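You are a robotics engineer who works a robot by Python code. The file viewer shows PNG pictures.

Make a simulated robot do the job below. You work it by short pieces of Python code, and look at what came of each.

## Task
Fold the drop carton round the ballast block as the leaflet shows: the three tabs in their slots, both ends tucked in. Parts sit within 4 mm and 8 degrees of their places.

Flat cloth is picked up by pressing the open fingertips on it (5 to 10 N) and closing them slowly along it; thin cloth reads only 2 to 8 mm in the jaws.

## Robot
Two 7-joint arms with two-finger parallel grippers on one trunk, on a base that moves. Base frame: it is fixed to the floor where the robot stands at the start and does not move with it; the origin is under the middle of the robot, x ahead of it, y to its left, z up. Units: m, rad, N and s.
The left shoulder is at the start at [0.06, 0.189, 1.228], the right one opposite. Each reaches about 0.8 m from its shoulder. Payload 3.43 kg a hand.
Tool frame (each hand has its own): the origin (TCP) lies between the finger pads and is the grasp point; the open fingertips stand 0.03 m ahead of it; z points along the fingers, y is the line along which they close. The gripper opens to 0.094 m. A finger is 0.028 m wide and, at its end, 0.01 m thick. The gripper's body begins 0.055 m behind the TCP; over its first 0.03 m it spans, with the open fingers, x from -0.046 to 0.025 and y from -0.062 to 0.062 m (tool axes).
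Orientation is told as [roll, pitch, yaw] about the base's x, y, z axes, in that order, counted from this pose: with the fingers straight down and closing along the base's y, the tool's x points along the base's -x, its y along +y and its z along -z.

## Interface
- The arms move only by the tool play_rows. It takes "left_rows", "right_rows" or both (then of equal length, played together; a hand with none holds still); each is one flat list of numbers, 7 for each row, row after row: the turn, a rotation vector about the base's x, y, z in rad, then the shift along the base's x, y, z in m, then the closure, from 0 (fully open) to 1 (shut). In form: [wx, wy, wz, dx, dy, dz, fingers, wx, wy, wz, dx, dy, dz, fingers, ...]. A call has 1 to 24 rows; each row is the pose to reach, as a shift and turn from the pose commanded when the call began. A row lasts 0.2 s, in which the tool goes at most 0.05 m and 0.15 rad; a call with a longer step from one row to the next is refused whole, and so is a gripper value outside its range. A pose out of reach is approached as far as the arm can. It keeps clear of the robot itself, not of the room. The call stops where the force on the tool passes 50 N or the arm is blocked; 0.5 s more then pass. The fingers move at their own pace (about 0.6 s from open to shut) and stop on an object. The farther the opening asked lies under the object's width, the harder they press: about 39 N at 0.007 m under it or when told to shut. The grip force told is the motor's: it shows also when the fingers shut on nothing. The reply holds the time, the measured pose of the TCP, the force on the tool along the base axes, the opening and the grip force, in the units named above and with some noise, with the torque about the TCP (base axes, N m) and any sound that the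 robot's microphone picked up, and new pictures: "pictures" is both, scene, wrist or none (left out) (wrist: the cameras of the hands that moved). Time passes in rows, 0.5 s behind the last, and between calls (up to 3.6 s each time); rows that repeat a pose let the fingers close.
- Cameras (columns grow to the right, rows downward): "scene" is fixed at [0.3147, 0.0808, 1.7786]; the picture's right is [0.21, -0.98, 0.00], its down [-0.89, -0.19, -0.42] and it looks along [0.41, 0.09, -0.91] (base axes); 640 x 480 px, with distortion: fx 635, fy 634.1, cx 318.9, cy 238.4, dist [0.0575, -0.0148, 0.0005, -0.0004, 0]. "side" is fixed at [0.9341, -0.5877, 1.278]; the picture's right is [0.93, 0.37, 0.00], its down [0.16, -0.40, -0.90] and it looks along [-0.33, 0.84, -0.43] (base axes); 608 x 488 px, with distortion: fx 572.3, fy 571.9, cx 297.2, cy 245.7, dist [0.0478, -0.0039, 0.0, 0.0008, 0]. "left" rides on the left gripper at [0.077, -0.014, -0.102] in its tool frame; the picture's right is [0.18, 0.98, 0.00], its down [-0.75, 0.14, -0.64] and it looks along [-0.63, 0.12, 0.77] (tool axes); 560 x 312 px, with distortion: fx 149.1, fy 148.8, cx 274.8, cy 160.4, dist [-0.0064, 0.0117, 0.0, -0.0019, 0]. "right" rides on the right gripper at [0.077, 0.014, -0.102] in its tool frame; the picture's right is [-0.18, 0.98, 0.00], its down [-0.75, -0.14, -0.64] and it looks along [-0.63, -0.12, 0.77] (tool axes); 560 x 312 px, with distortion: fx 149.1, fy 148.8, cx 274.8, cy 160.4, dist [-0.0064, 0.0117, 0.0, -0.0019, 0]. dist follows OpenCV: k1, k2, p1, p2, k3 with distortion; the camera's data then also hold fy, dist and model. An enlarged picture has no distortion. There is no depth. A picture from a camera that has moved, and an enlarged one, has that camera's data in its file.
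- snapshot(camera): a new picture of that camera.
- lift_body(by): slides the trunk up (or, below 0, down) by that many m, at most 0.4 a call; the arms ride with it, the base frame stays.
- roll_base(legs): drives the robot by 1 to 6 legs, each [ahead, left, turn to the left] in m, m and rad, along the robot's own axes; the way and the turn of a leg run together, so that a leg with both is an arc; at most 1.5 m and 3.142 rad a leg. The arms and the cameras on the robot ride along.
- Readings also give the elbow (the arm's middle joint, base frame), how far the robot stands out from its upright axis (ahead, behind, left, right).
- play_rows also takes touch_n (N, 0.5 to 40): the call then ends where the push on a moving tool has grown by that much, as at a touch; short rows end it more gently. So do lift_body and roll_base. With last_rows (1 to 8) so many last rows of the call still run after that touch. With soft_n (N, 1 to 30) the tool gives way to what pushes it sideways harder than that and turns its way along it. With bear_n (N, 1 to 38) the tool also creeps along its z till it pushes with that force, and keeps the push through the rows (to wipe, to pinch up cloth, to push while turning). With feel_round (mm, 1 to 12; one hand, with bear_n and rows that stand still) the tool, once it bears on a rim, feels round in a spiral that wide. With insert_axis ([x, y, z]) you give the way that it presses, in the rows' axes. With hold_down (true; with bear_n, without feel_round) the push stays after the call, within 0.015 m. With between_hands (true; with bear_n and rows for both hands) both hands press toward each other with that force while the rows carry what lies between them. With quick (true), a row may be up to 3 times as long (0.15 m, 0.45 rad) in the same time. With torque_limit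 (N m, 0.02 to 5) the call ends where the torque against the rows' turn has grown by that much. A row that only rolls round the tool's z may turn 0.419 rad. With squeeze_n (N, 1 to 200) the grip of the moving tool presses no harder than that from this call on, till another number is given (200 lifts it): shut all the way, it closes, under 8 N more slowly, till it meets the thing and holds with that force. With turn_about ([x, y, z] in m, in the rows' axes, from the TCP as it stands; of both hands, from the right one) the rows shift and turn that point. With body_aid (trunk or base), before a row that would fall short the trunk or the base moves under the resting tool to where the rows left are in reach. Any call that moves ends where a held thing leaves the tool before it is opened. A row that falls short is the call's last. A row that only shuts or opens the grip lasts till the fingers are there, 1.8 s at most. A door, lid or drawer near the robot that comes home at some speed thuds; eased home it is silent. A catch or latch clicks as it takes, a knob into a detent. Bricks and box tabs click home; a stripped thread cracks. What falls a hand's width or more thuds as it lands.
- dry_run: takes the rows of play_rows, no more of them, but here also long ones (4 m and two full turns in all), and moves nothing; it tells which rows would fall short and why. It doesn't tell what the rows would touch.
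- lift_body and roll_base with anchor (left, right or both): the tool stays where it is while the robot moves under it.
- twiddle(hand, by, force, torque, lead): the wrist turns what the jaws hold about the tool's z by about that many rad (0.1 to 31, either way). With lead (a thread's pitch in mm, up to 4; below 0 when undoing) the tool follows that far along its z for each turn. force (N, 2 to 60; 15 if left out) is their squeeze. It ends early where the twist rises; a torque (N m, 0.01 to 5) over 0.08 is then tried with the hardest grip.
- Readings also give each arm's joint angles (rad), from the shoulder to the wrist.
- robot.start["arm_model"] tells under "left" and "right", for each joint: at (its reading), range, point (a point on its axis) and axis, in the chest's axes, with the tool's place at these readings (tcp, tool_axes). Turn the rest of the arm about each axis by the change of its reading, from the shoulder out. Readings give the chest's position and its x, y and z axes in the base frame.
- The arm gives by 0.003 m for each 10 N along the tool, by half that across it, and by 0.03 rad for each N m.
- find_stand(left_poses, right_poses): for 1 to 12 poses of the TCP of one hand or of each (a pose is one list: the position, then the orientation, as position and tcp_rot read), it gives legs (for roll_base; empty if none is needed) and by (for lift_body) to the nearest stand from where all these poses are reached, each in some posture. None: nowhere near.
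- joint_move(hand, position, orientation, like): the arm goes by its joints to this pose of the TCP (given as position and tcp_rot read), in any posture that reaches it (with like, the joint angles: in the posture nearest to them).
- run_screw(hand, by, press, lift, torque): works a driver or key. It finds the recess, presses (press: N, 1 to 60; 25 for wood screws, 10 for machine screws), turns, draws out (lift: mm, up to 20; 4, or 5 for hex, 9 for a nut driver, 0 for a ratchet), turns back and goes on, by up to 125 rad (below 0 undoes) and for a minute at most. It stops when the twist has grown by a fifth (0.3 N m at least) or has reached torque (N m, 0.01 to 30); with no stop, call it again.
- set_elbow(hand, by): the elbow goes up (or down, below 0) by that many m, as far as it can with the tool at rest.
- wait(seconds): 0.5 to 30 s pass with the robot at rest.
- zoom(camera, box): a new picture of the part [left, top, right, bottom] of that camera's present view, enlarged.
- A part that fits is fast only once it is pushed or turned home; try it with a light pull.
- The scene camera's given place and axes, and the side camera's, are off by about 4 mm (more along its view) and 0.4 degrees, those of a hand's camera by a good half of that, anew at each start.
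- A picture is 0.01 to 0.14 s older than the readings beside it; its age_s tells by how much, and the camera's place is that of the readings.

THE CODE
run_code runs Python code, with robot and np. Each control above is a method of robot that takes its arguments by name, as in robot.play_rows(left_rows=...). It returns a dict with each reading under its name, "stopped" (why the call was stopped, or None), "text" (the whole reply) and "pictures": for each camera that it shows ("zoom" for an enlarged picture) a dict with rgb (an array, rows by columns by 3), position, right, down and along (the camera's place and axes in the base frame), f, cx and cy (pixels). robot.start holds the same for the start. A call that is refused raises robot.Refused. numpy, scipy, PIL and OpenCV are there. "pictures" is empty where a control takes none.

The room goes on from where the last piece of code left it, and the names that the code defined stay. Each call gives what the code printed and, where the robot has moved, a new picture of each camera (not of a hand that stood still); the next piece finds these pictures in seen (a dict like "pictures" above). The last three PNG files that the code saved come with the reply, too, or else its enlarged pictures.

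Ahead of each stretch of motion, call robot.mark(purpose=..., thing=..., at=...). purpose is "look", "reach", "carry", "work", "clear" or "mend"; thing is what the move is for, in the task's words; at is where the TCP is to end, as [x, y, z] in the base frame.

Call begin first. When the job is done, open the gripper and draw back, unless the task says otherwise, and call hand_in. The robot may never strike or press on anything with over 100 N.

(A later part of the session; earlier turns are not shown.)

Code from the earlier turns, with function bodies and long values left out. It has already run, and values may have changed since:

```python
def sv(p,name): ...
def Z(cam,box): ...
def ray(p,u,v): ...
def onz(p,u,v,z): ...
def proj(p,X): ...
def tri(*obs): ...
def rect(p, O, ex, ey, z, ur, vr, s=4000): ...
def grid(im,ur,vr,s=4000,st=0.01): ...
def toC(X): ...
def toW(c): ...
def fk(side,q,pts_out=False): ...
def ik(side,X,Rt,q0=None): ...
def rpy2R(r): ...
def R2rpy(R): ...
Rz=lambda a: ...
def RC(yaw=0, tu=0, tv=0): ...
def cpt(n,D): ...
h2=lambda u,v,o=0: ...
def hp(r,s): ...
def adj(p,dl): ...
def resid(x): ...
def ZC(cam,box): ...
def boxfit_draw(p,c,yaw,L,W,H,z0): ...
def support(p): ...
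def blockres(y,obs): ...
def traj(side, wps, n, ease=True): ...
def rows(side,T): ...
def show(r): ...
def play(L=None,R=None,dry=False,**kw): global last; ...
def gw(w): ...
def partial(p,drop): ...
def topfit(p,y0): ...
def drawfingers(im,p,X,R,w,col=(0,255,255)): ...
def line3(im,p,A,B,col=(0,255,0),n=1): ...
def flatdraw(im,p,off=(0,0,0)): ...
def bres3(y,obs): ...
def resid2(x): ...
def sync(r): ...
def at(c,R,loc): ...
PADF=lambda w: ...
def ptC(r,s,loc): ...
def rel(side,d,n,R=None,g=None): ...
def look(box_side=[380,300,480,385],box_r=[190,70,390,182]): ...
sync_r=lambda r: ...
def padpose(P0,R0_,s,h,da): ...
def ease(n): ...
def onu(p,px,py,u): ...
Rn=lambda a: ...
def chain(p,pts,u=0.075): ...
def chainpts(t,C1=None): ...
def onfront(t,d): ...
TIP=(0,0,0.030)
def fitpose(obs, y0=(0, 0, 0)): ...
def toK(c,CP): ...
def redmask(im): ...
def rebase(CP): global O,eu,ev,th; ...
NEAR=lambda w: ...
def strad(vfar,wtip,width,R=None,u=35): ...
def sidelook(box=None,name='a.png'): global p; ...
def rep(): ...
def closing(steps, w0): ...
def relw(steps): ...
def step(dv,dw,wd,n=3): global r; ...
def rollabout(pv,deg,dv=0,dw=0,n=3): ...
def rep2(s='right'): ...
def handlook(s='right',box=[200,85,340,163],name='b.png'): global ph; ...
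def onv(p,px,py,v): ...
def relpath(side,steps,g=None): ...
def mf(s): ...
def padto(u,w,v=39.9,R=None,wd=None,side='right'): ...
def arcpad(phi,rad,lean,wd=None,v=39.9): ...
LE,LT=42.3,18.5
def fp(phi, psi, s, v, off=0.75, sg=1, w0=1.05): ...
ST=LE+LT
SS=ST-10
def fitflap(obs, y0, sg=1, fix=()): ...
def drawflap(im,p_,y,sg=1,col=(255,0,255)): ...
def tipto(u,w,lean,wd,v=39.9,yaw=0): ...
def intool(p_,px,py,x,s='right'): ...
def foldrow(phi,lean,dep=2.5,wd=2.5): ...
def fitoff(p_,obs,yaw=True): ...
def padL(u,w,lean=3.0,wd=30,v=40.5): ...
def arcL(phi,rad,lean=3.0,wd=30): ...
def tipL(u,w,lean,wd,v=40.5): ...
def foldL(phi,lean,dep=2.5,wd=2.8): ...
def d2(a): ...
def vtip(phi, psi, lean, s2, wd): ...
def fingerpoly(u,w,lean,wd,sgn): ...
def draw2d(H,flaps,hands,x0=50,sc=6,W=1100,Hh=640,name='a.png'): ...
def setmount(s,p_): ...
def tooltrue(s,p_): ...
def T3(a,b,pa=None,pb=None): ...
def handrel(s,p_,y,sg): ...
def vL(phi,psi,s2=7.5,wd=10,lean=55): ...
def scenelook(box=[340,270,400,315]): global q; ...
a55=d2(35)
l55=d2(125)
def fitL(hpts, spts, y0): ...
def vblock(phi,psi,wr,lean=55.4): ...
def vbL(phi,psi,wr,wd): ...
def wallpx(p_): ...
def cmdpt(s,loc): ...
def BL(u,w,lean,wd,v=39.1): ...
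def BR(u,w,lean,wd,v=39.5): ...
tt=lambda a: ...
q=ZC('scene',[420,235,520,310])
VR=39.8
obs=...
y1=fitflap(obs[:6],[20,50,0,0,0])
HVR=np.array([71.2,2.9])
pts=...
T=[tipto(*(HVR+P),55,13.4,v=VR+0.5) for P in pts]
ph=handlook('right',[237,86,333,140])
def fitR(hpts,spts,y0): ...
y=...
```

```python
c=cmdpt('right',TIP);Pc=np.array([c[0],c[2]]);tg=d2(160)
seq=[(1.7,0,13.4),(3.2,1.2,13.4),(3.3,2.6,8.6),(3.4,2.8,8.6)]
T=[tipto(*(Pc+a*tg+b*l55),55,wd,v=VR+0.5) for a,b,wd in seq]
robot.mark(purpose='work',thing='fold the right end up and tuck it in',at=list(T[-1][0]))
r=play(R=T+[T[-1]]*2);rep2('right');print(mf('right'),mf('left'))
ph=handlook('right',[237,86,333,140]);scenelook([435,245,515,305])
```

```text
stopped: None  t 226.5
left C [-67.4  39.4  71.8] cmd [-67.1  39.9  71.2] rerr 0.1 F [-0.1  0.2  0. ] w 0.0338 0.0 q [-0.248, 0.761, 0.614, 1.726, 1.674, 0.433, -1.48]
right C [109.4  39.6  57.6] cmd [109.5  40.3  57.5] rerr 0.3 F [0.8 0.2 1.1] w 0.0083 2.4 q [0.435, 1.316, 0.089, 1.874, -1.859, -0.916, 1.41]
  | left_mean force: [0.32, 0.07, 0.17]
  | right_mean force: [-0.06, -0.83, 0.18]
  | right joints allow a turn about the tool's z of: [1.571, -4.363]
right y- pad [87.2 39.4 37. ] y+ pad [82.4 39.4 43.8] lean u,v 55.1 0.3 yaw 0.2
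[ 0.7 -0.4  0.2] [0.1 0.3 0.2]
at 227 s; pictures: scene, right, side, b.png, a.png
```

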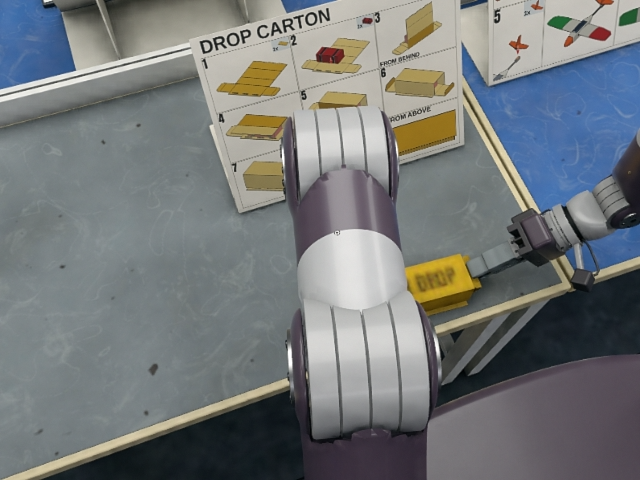

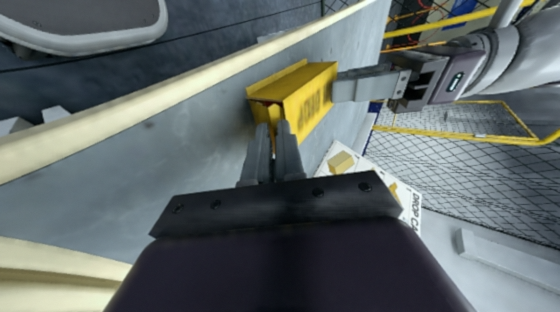

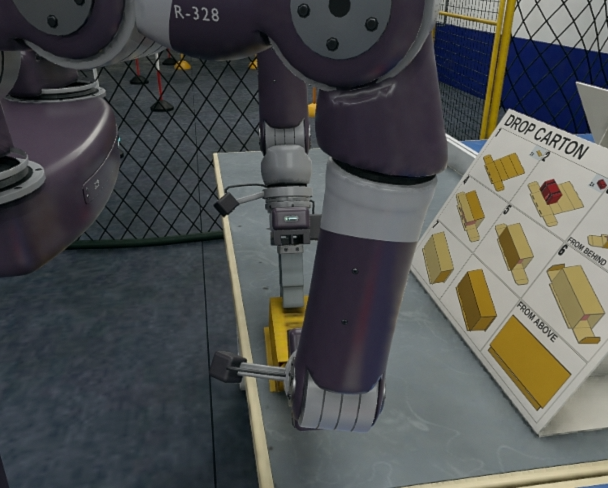

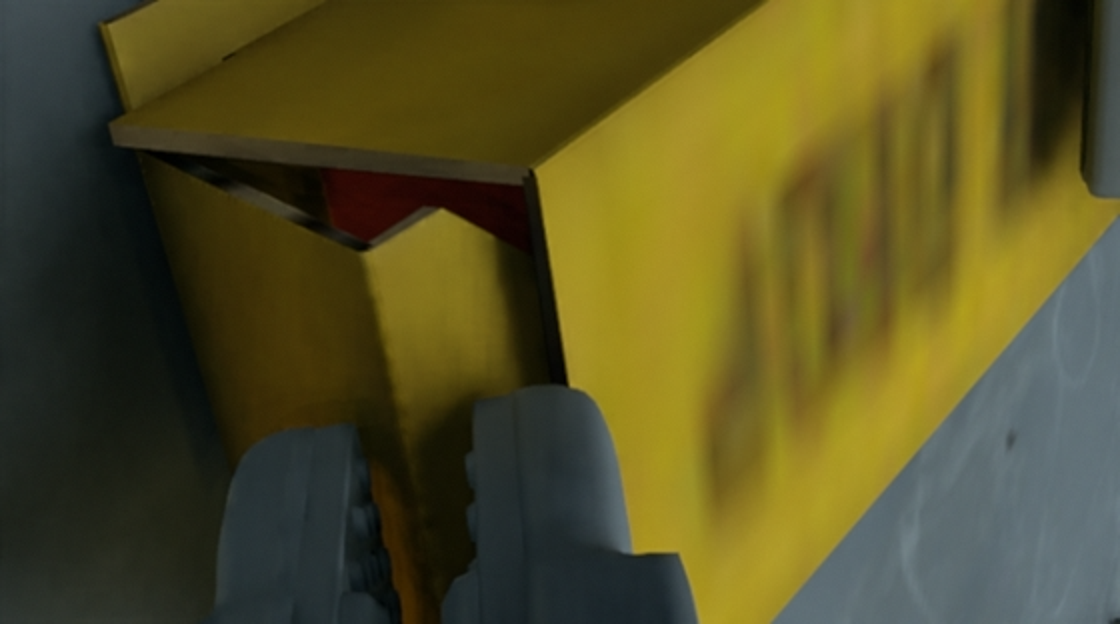

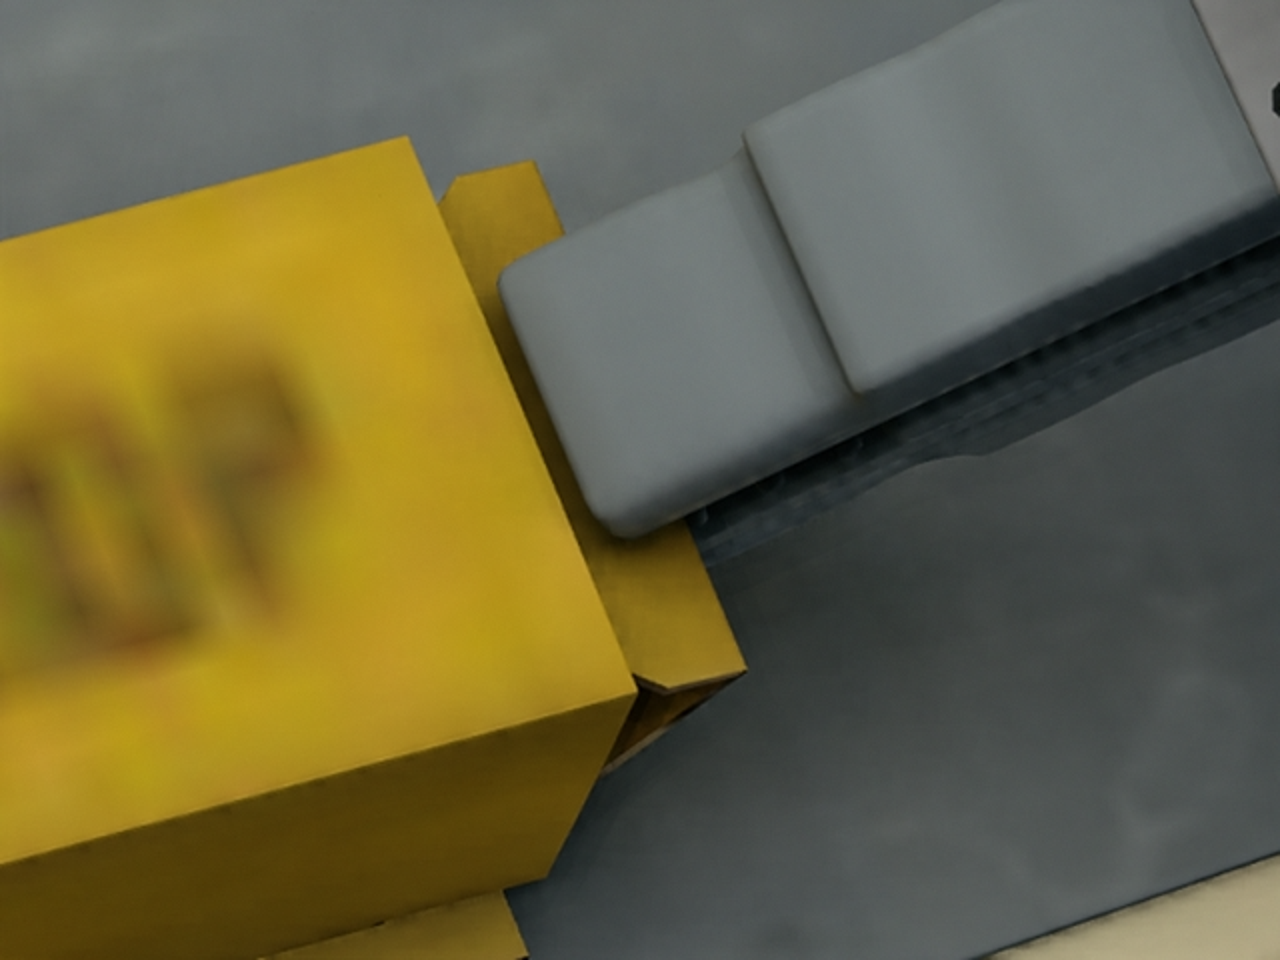

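```python
print(TIP, l55, a55)
print(cmdpt('right',TIP))
rep2('right'); rep2('left')
handlook('right',[237,86,333,140],'h.png')
scenelook([360,235,500,340])
sidelook([255,318,355,408],'s.png')
```

```text
(0, 0, 0.03) [-0.57357644  0.81915204] [0.81915204 0.57357644]
[84.88427038 40.3        40.33814239]
right y- pad [87.2 39.4 37. ] y+ pad [82.4 39.4 43.8] lean u,v 55.1 0.3 yaw 0.2
left y- pad [-39.4  39.2  51.7] y+ pad [-70.1  39.3  37.5] lean u,v -25.0 0.2 yaw -0.3
at 227 s; pictures: h.png, a.png, s.png
```

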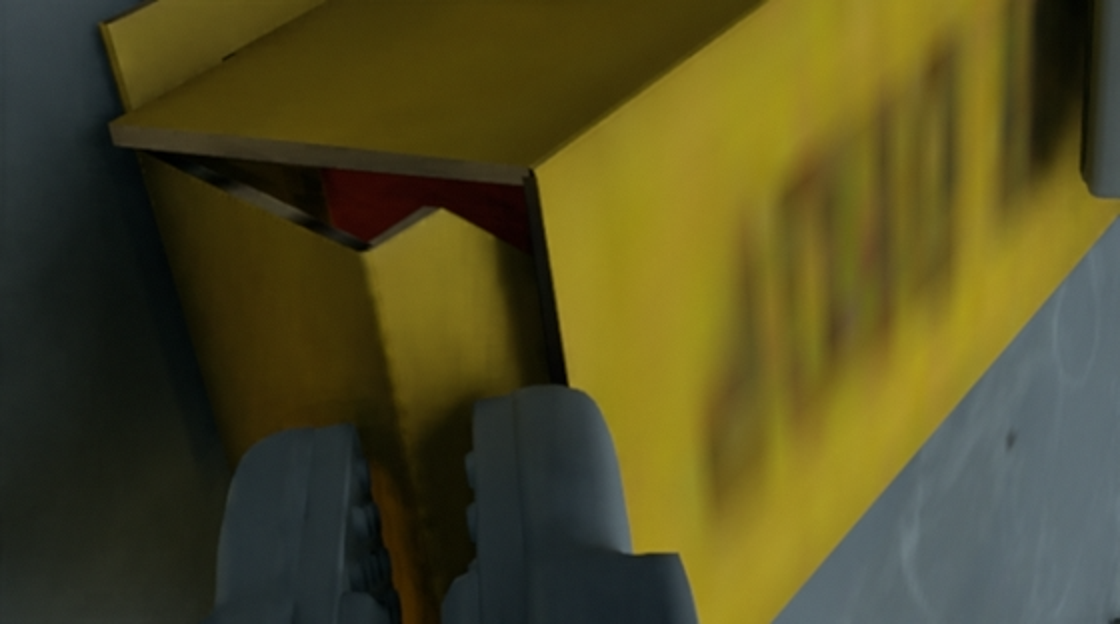

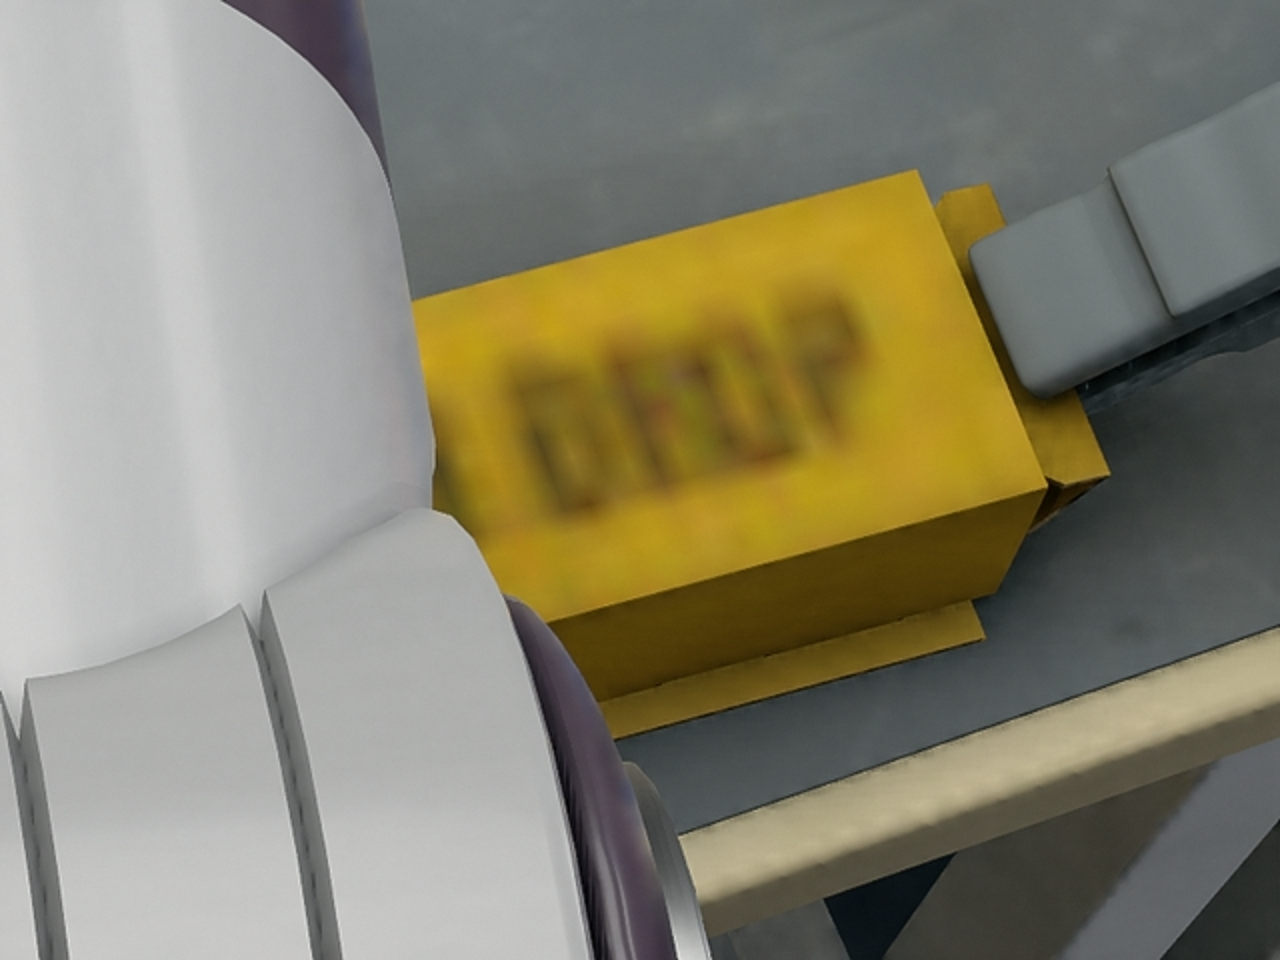

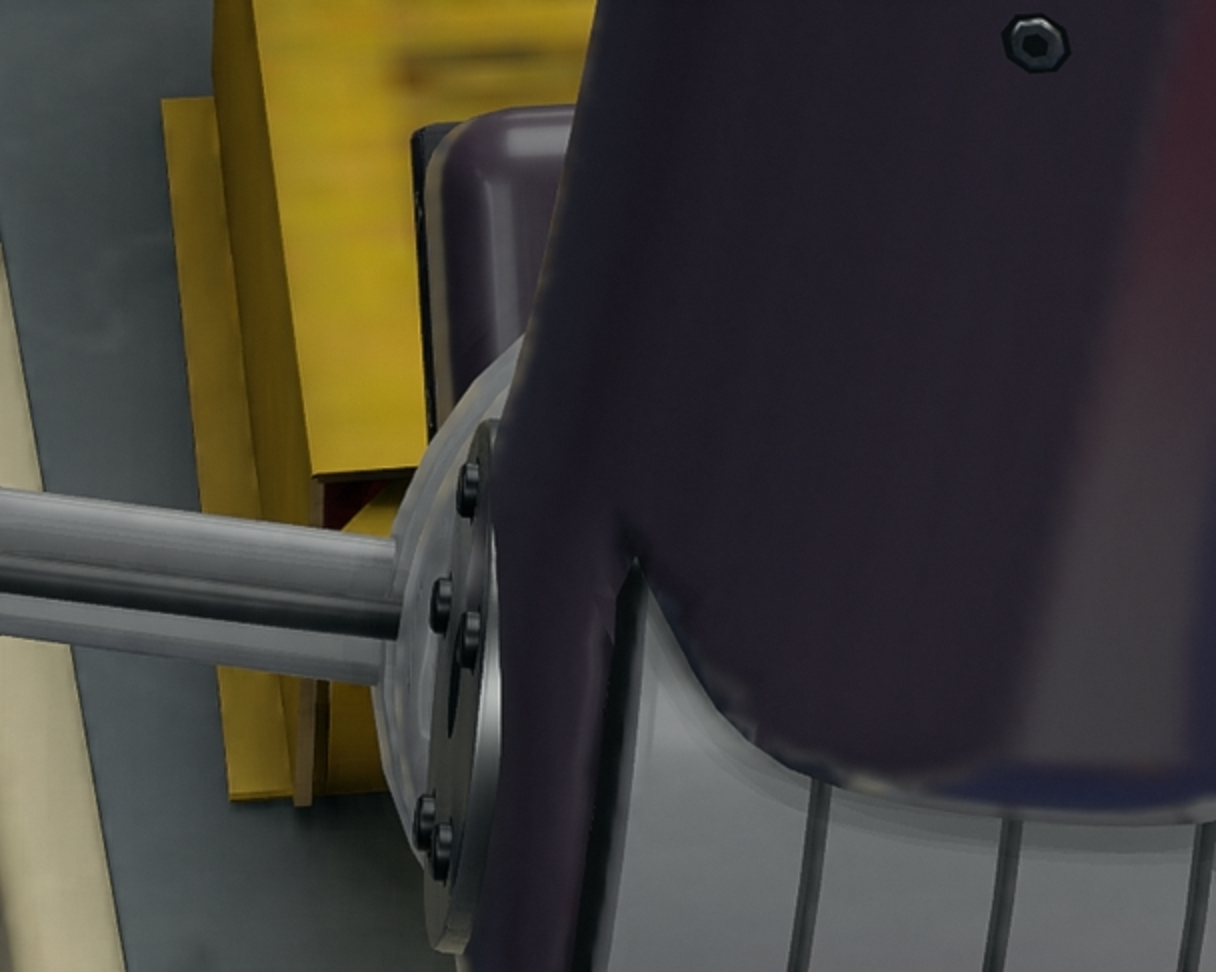

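```python
Pc=cmdpt('right',TIP)[[0,2]]
seq=[(1.0,0.1,8.6),(2.2,0.2,8.6),(4.0,0.3,8.6),(6.0,0.4,12.6),(8.0,0.5,16.6),(10.0,0.7,20.6),(10.6,0.9,24.6)]
T=[tipto(*(Pc+dl*l55-da*a55),55,wd,v=40.3) for dl,da,wd in seq]
robot.mark(purpose='work',thing='right end of the carton',at=[float(x) for x in T[-1][0]])
r=play(R=T)
rep2('right');print(mf('right'),mf('left'))
print('B cmd',cmdpt('right',PADF(0.0246)))
handlook('right',[237,86,333,140],'h.png')
scenelook([435,245,515,305])
```

```text
stopped: None  t 228.0
left C [-67.5  39.4  71.8] cmd [-67.1  39.9  71.2] rerr 0.1 F [-1.  -0.2  0. ] w 0.0338 0.0 q [-0.248, 0.761, 0.614, 1.726, 1.674, 0.433, -1.48]
right C [101.8  39.7  66.3] cmd [102.6  40.3  65.7] rerr 0.1 F [-0.  -0.1  0.3] w 0.0247 0.0 q [0.414, 1.285, 0.096, 1.906, -1.827, -0.916, 1.395]
  | right joints allow a turn about the tool's z of: [1.571, -4.363]
right y- pad [84.3 39.7 39. ] y+ pad [70.1 39.7 59.2] lean u,v 55.0 0.1 yaw 0.1
[-0.  -0.1  0.3] [-1.  -0.2  0. ]
B cmd [85.12211348 40.3        38.42936512]
at 228 s; pictures: scene, right, side, h.png, a.png
```

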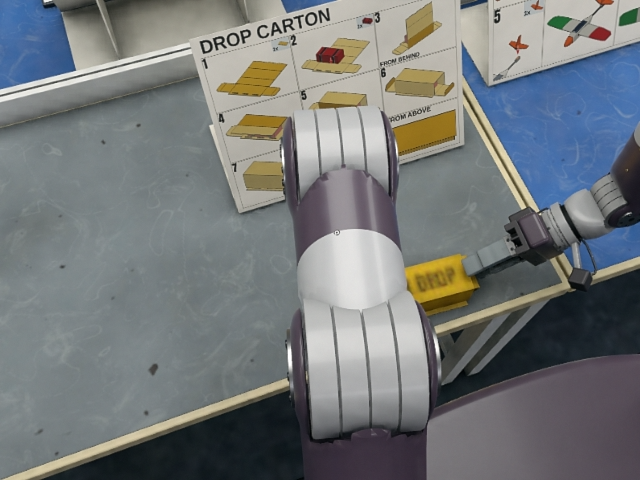

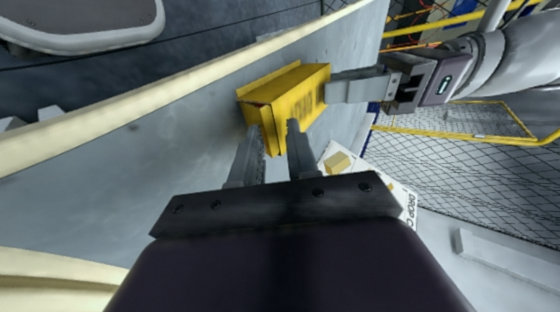

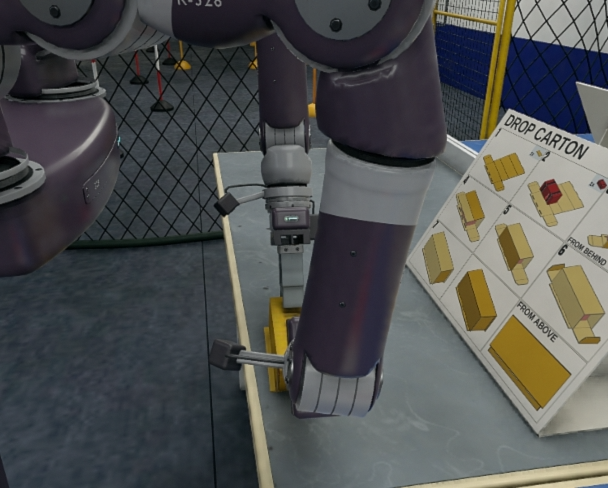

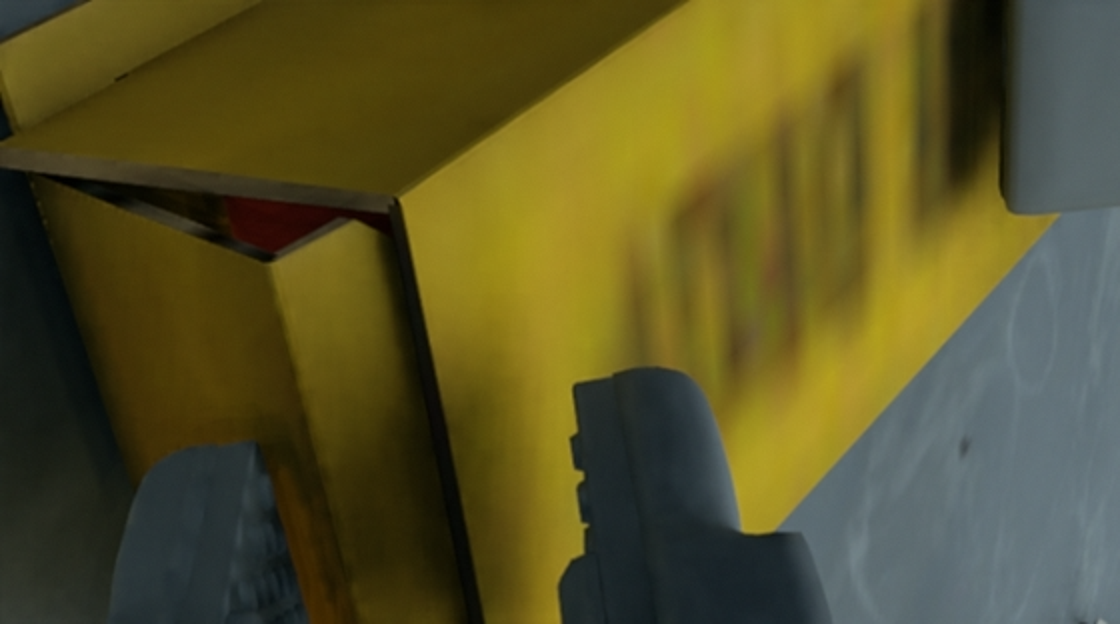

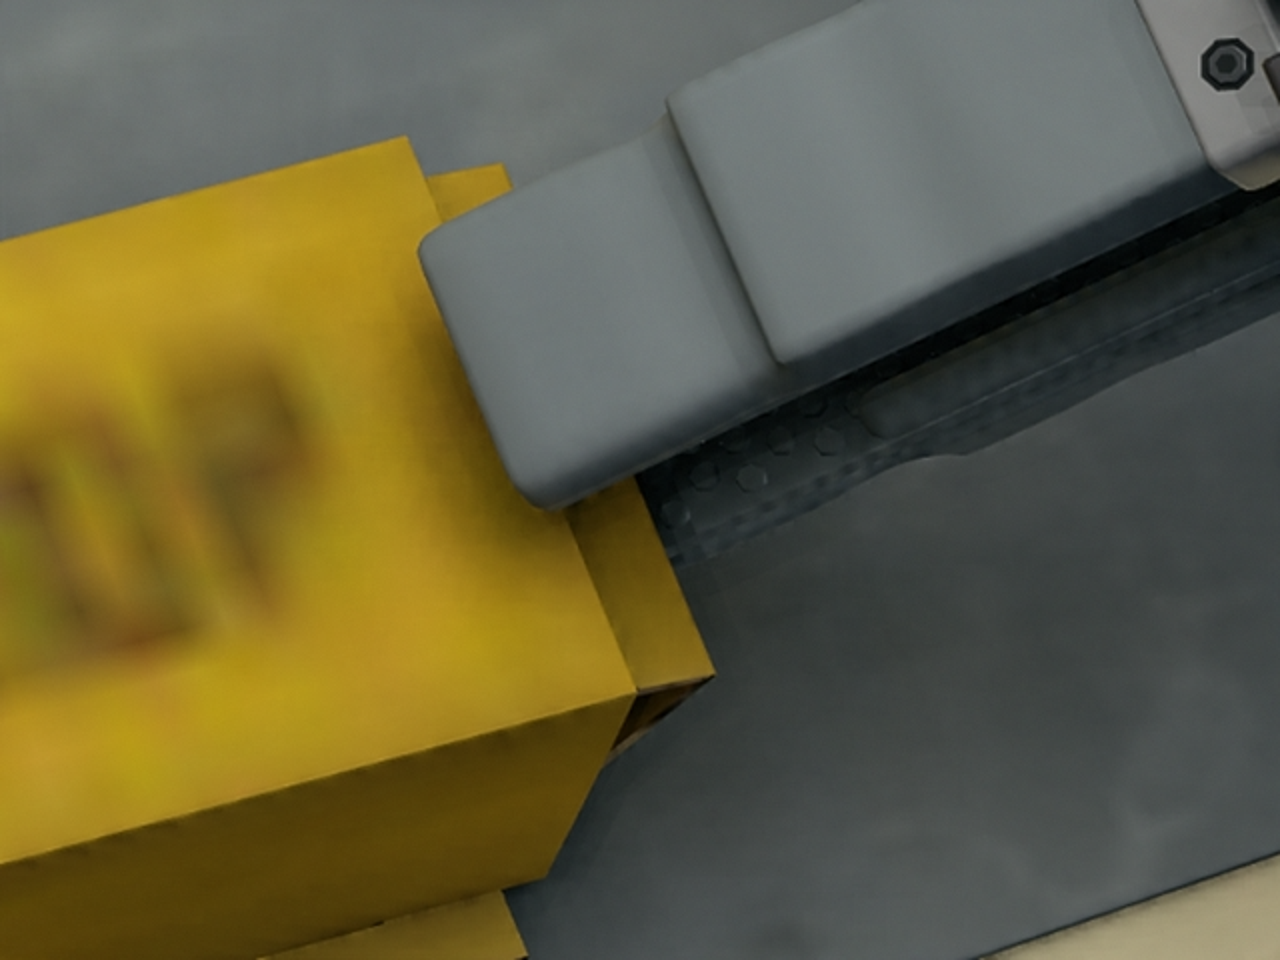

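```python
def BRl(u,w,lean,wd_arm,wd_g,v=40.3):
    X,R,g=BR(u,w,lean,wd_arm,v);return (X,R,gw(wd_g/1000))
T=[BRl(84.7,38.2,50,24.6,24.6),BRl(84.3,38.0,44,27.0,24.6),BRl(83.9,37.8,38,30.0,27.8),BRl(83.4,37.6,32,33.0,31.0),BRl(82.9,37.5,27,34,34.2),BRl(82.2,37.4,25,34.2,34.2),BRl(81.4,37.4,25,34.2,34.2)]
play(R=T,dry=True)
for X,R,g in T: print((toC(X)*1000).round(1),round(g,3))
```

```text
every row is in reach
[99.8 40.3 66.9] 0.738
[95.4 40.3 69. ] 0.738
[90.5 40.3 70.7] 0.704
[85.3 40.3 71.8] 0.67
[81.4 40.3 71.9] 0.636
[79.4 40.3 71.8] 0.636
[78.6 40.3 71.8] 0.636
at 228 s; pictures: scene, side
```

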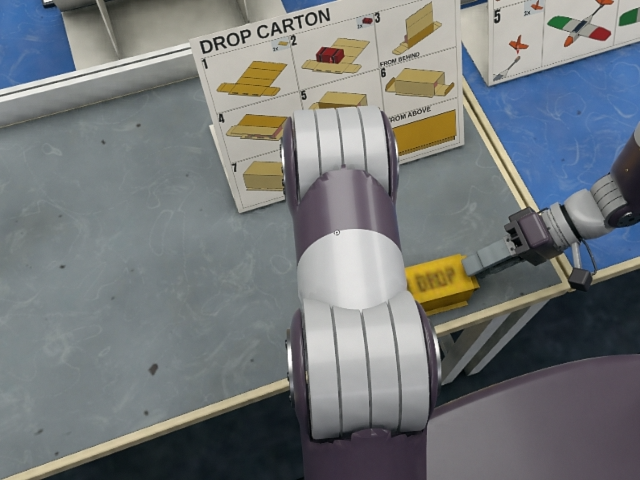

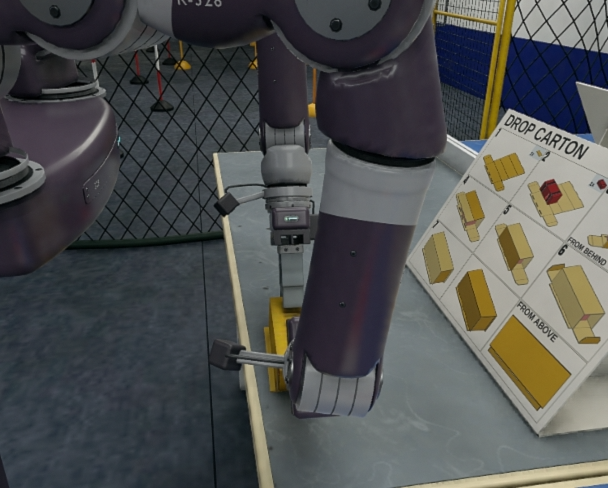

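```python
robot.mark(purpose='work',thing='right end of the carton',at=[float(x) for x in T[-1][0]])
r=play(R=T)
rep2('right');rep2('left');print(mf('right'),mf('left'))
handlook('right',[225,86,321,140],'h.png')
scenelook([435,245,515,305])
```

```text
stopped: None  t 229.6
left C [-69.3  38.6  72.7] cmd [-67.1  39.9  71.2] rerr 0.1 F [-2.2 -0.2  0.9] w 0.0338 1.1 q [-0.248, 0.761, 0.614, 1.726, 1.674, 0.431, -1.48]
right C [78.2 38.3 71.6] cmd [78.6 40.3 71.8] rerr 0.5 F [ 1.8  0.5 -1.4] w 0.0341 1.5 q [0.063, 0.995, 0.178, 2.108, -1.283, -0.449, 1.244]
  | right joints allow a turn about the tool's z of: [1.745, -5.236]
right y- pad [81.3 38.2 37.2] y+ pad [50.3 38.2 51.4] lean u,v 24.6 0.2 yaw 0.0
left y- pad [-41.3  38.4  52.6] y+ pad [-71.9  38.6  38.4] lean u,v -25.0 0.2 yaw -0.3
[ 1.8  0.5 -1.4] [-2.2 -0.2  0.9]
at 230 s; pictures: scene, right, side, h.png, a.png
```

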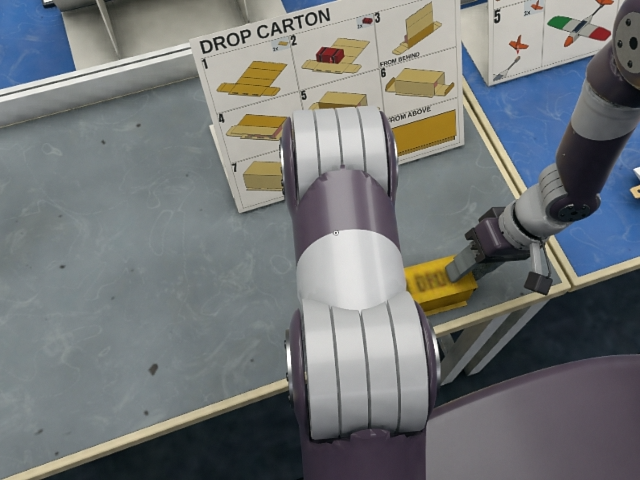

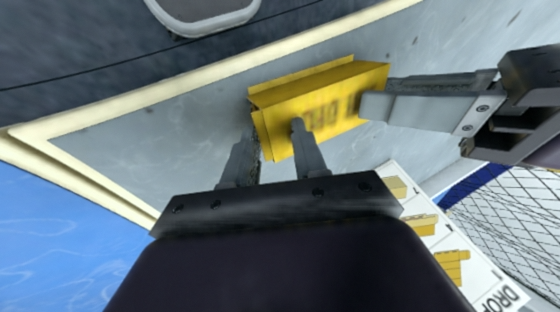

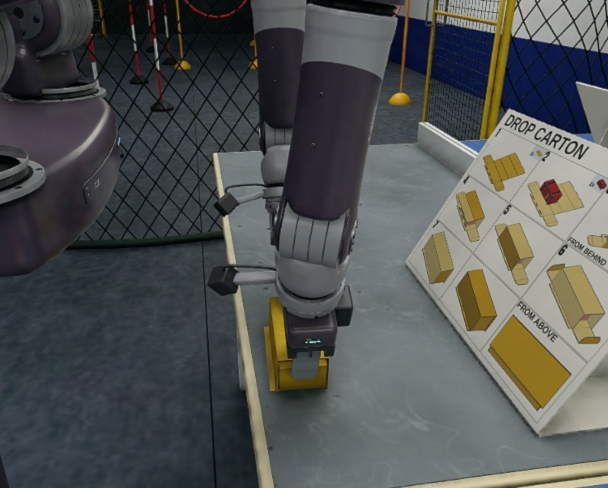

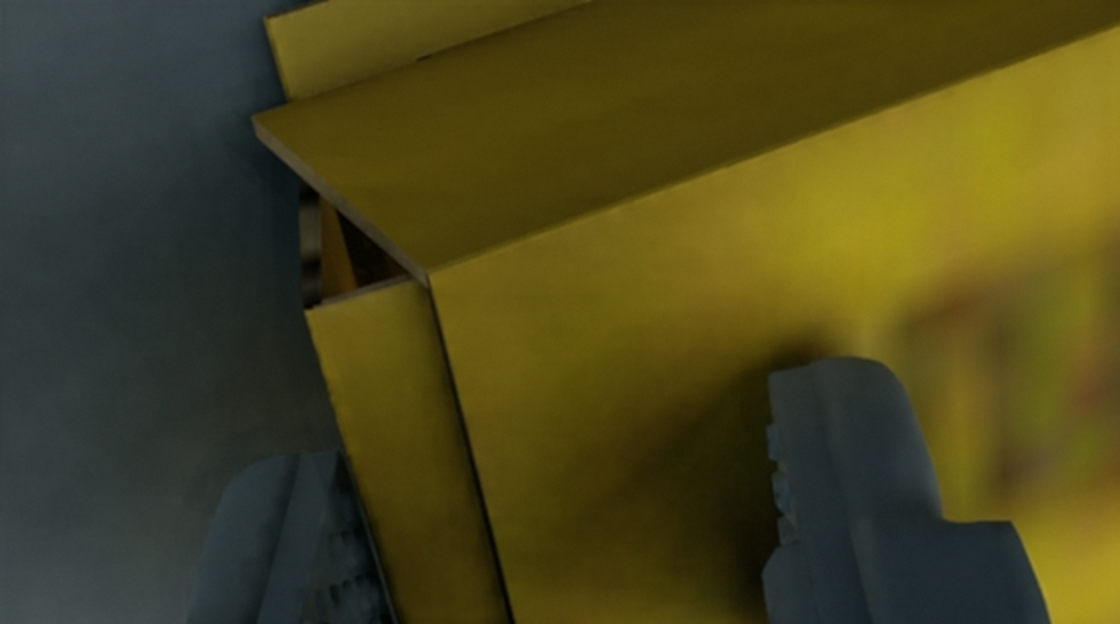

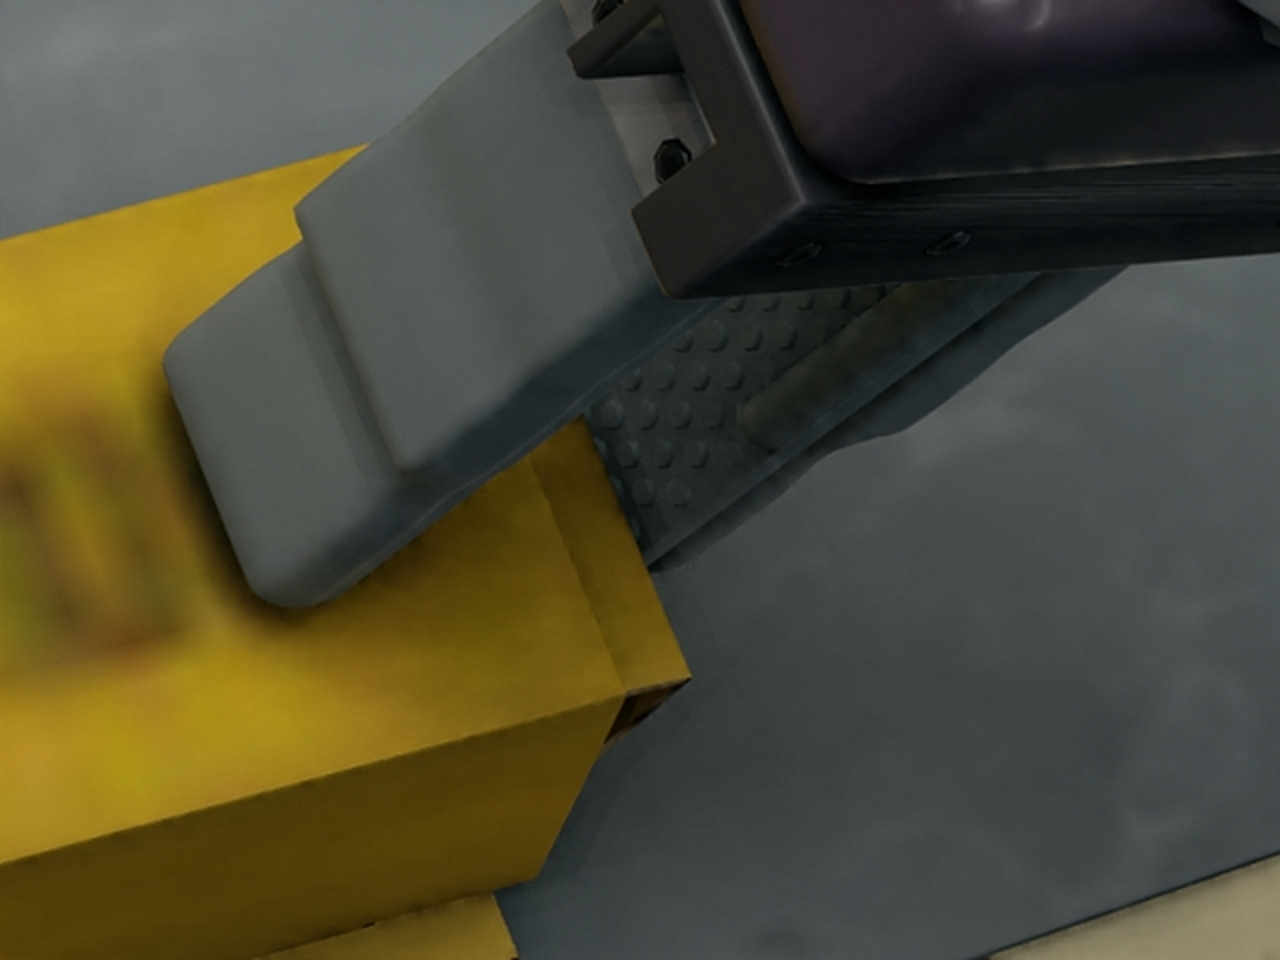

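```python
n=6
TL=relpath('left',[(4.5*(i+1)/n,0,-0.2*(i+1)/n) for i in range(n)]+[(4.5,0,-0.2)]*2)
TR=relpath('right',[(-6.5*(i+1)/n,0,-0.2*(i+1)/n) for i in range(n)]+[(-6.5,0,-0.2)]*2)
robot.mark(purpose='work',thing='right end of the carton',at=[float(x) for x in TR[-1][0]])
r=play(L=TL,R=TR)
rep2('right');rep2('left');print(mf('right'),mf('left'))
print([l for l in r['text'].split('\n') if 'sound' in l.lower() or 'click' in l.lower()])
handlook('right',[225,86,321,140],'h.png')
scenelook([435,245,515,305])
sidelook([255,318,355,408],'s.png')
```

```text
stopped: None  t 231.3
left C [-65.7  39.9  72.6] cmd [-62.6  39.9  71. ] rerr 0.2 F [-5.3  0.2 -1.6] w 0.0345 2.4 q [-0.264, 0.761, 0.614, 1.723, 1.681, 0.428, -1.47]
right C [72.2 39.7 71.2] cmd [72.1 40.3 71.6] rerr 0.5 F [ 4.8 -0.8 -1.5] w 0.0345 2.5 q [0.042, 0.993, 0.182, 2.107, -1.264, -0.449, 1.246]
  | left_mean force: [-2.44, 5.21, -0.74]
  | right_mean force: [2.03, -4.44, -0.74]
  | left joints allow a turn about the tool's z of: [2.269, -4.712]
  | right joints allow a turn about the tool's z of: [1.745, -5.236]
right y- pad [75.4 39.6 36.7] y+ pad [44.  39.6 51.1] lean u,v 24.5 0.1 yaw 0.1
left y- pad [-37.4  39.8  52.6] y+ pad [-68.7  39.8  38.1] lean u,v -24.8 0.2 yaw -0.2
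[ 4.9 -0.3 -0.7] [-5.7  0.3 -0.7]
[]
at 231 s; pictures: scene, right, left, side, h.png, a.png, s.png
```

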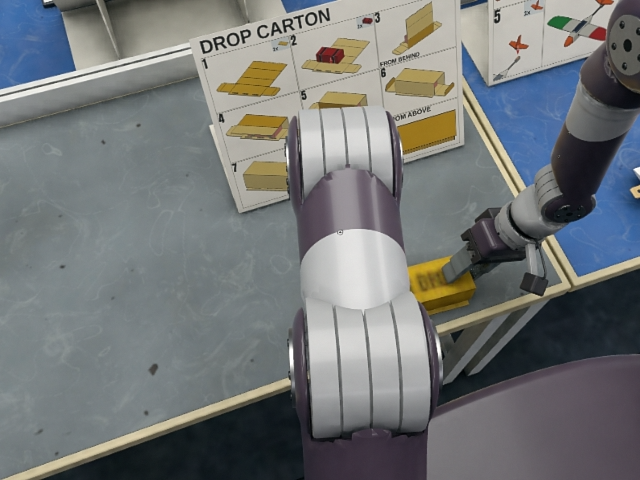

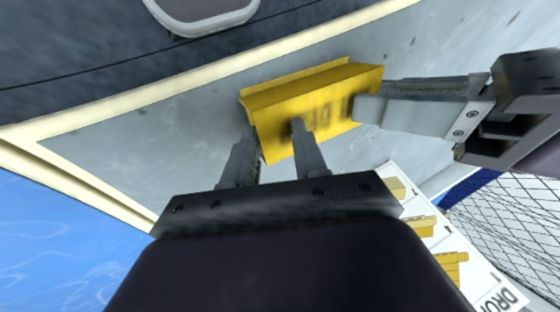

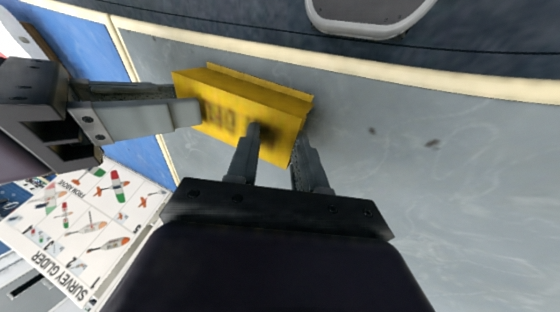

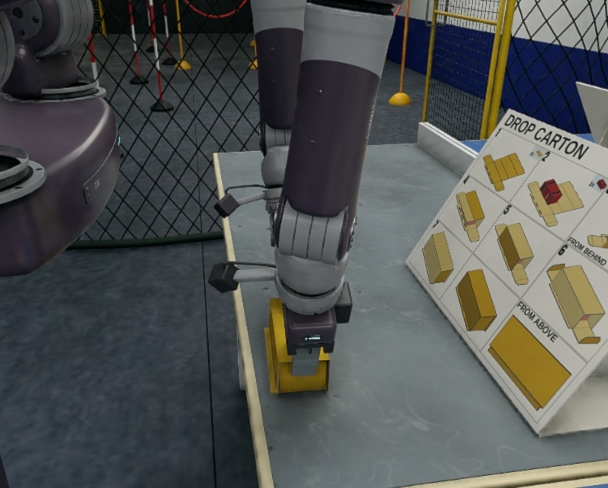

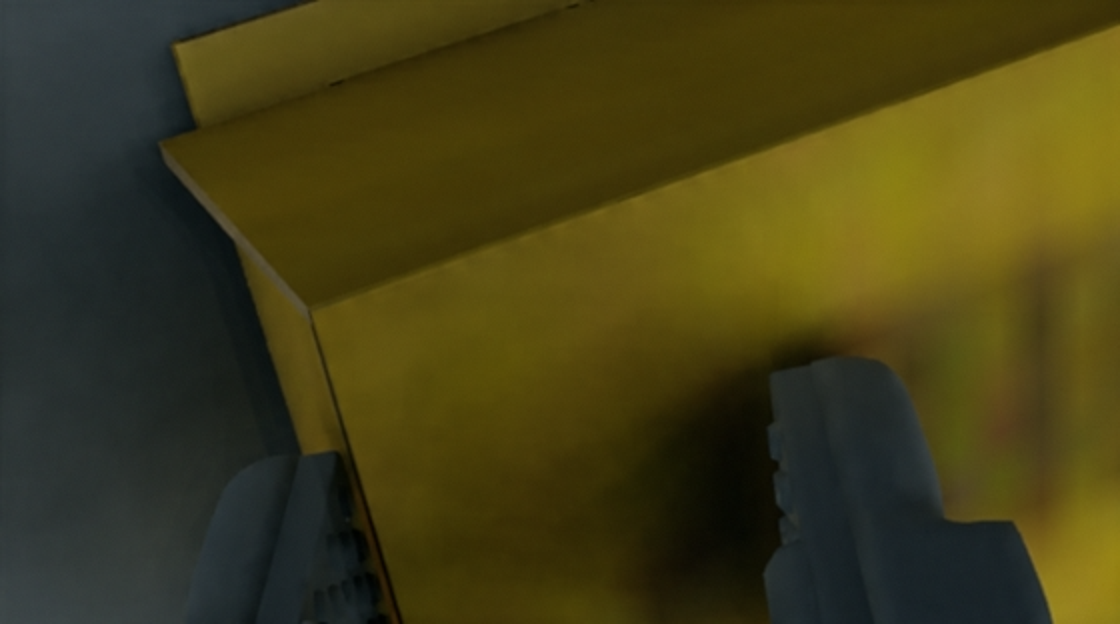

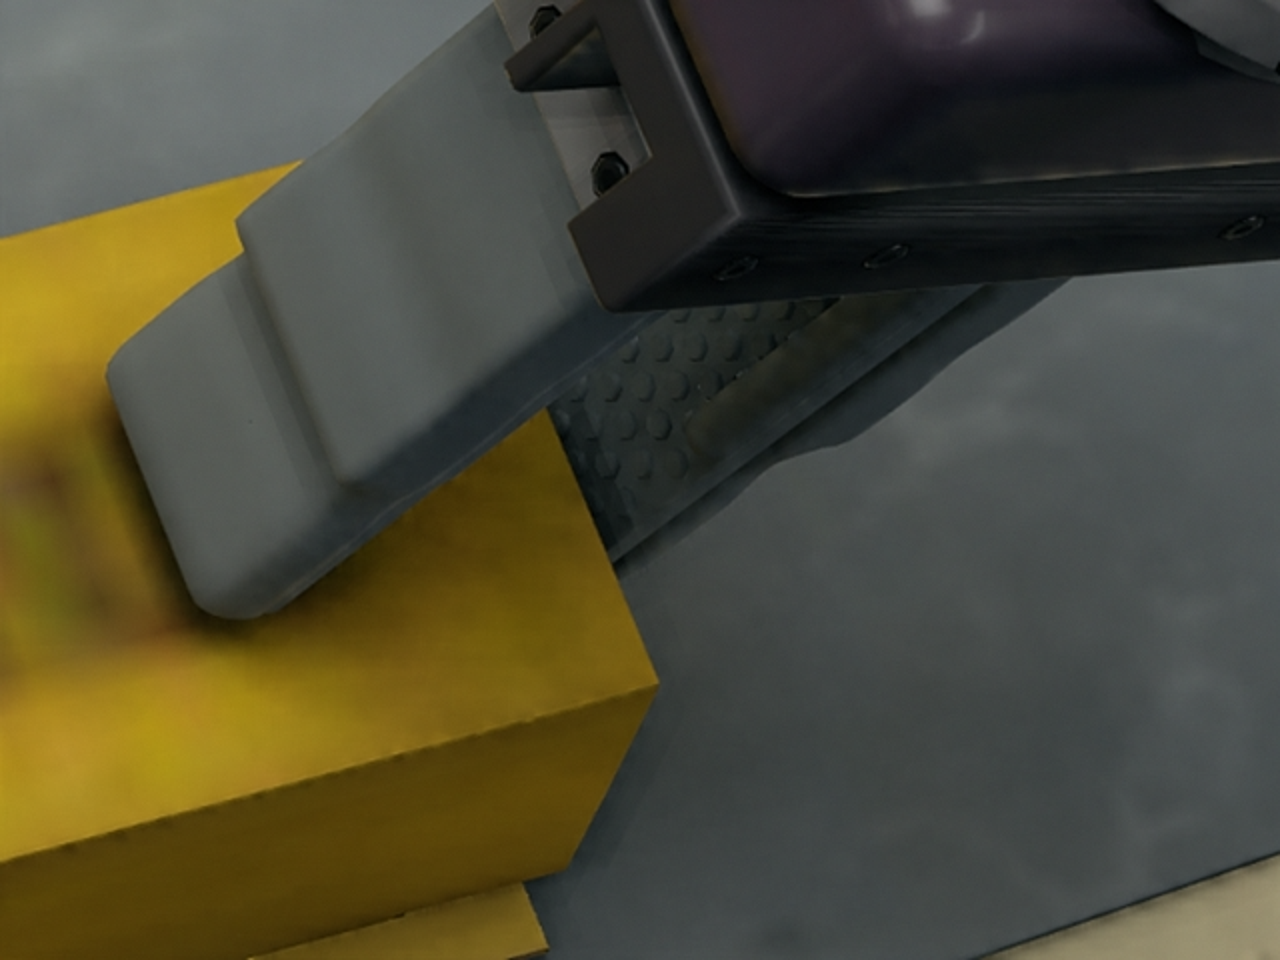

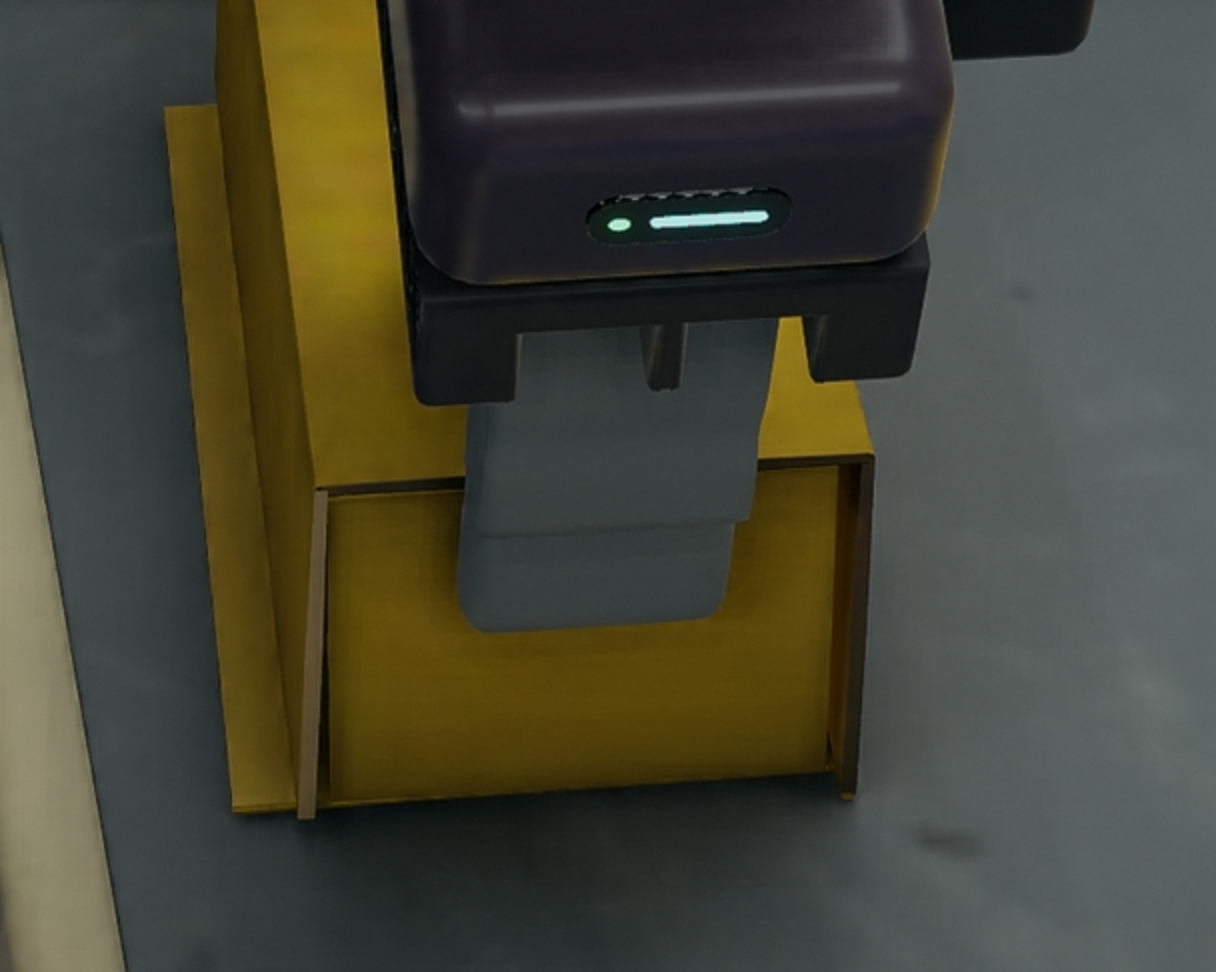

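```python
n=3
TL=relpath('left',[(0.5*(i+1)/n,0,0) for i in range(n)]+[(0.5,0,0)]*2)
TR=relpath('right',[(-2.3*(i+1)/n,0,0) for i in range(n)]+[(-2.3,0,0)]*2)
robot.mark(purpose='work',thing='right end of the carton',at=[float(x) for x in TR[-1][0]])
r=play(L=TL,R=TR)
rep2('right');rep2('left');print(mf('right'),mf('left'))
handlook('right',[225,86,321,140],'h.png')
handlook('left',[240,86,336,140],'g.png')
sidelook([255,318,355,408],'s.png')
```

```text
stopped: None  t 232.4
left C [-65.8  40.   72.5] cmd [-62.1  39.9  71. ] rerr 0.3 F [-5.5  1.1 -0.6] w 0.0348 2.5 q [-0.264, 0.761, 0.614, 1.723, 1.682, 0.428, -1.47]
right C [70.1 40.1 72.2] cmd [69.8 40.3 71.6] rerr 0.6 F [ 6.2 -1.2 -0.9] w 0.0343 2.8 q [0.031, 0.993, 0.178, 2.107, -1.264, -0.449, 1.258]
  | left_mean force: [-2.46, 5.19, -1.59]
  | right_mean force: [1.93, -5.83, -0.76]
  | left joints allow a turn about the tool's z of: [2.269, -4.712]
  | right joints allow a turn about the tool's z of: [1.745, -5.236]
right y- pad [73.3 40.  37.8] y+ pad [42. 40. 52.] lean u,v 24.4 0.2 yaw 0.0
left y- pad [-37.5  39.8  52.5] y+ pad [-69.1  39.9  38. ] lean u,v -24.8 0.2 yaw -0.2
[ 6.1 -1.  -0.8] [-5.7  0.2 -1.6]
at 232 s; pictures: scene, side, h.png, g.png, s.png
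```

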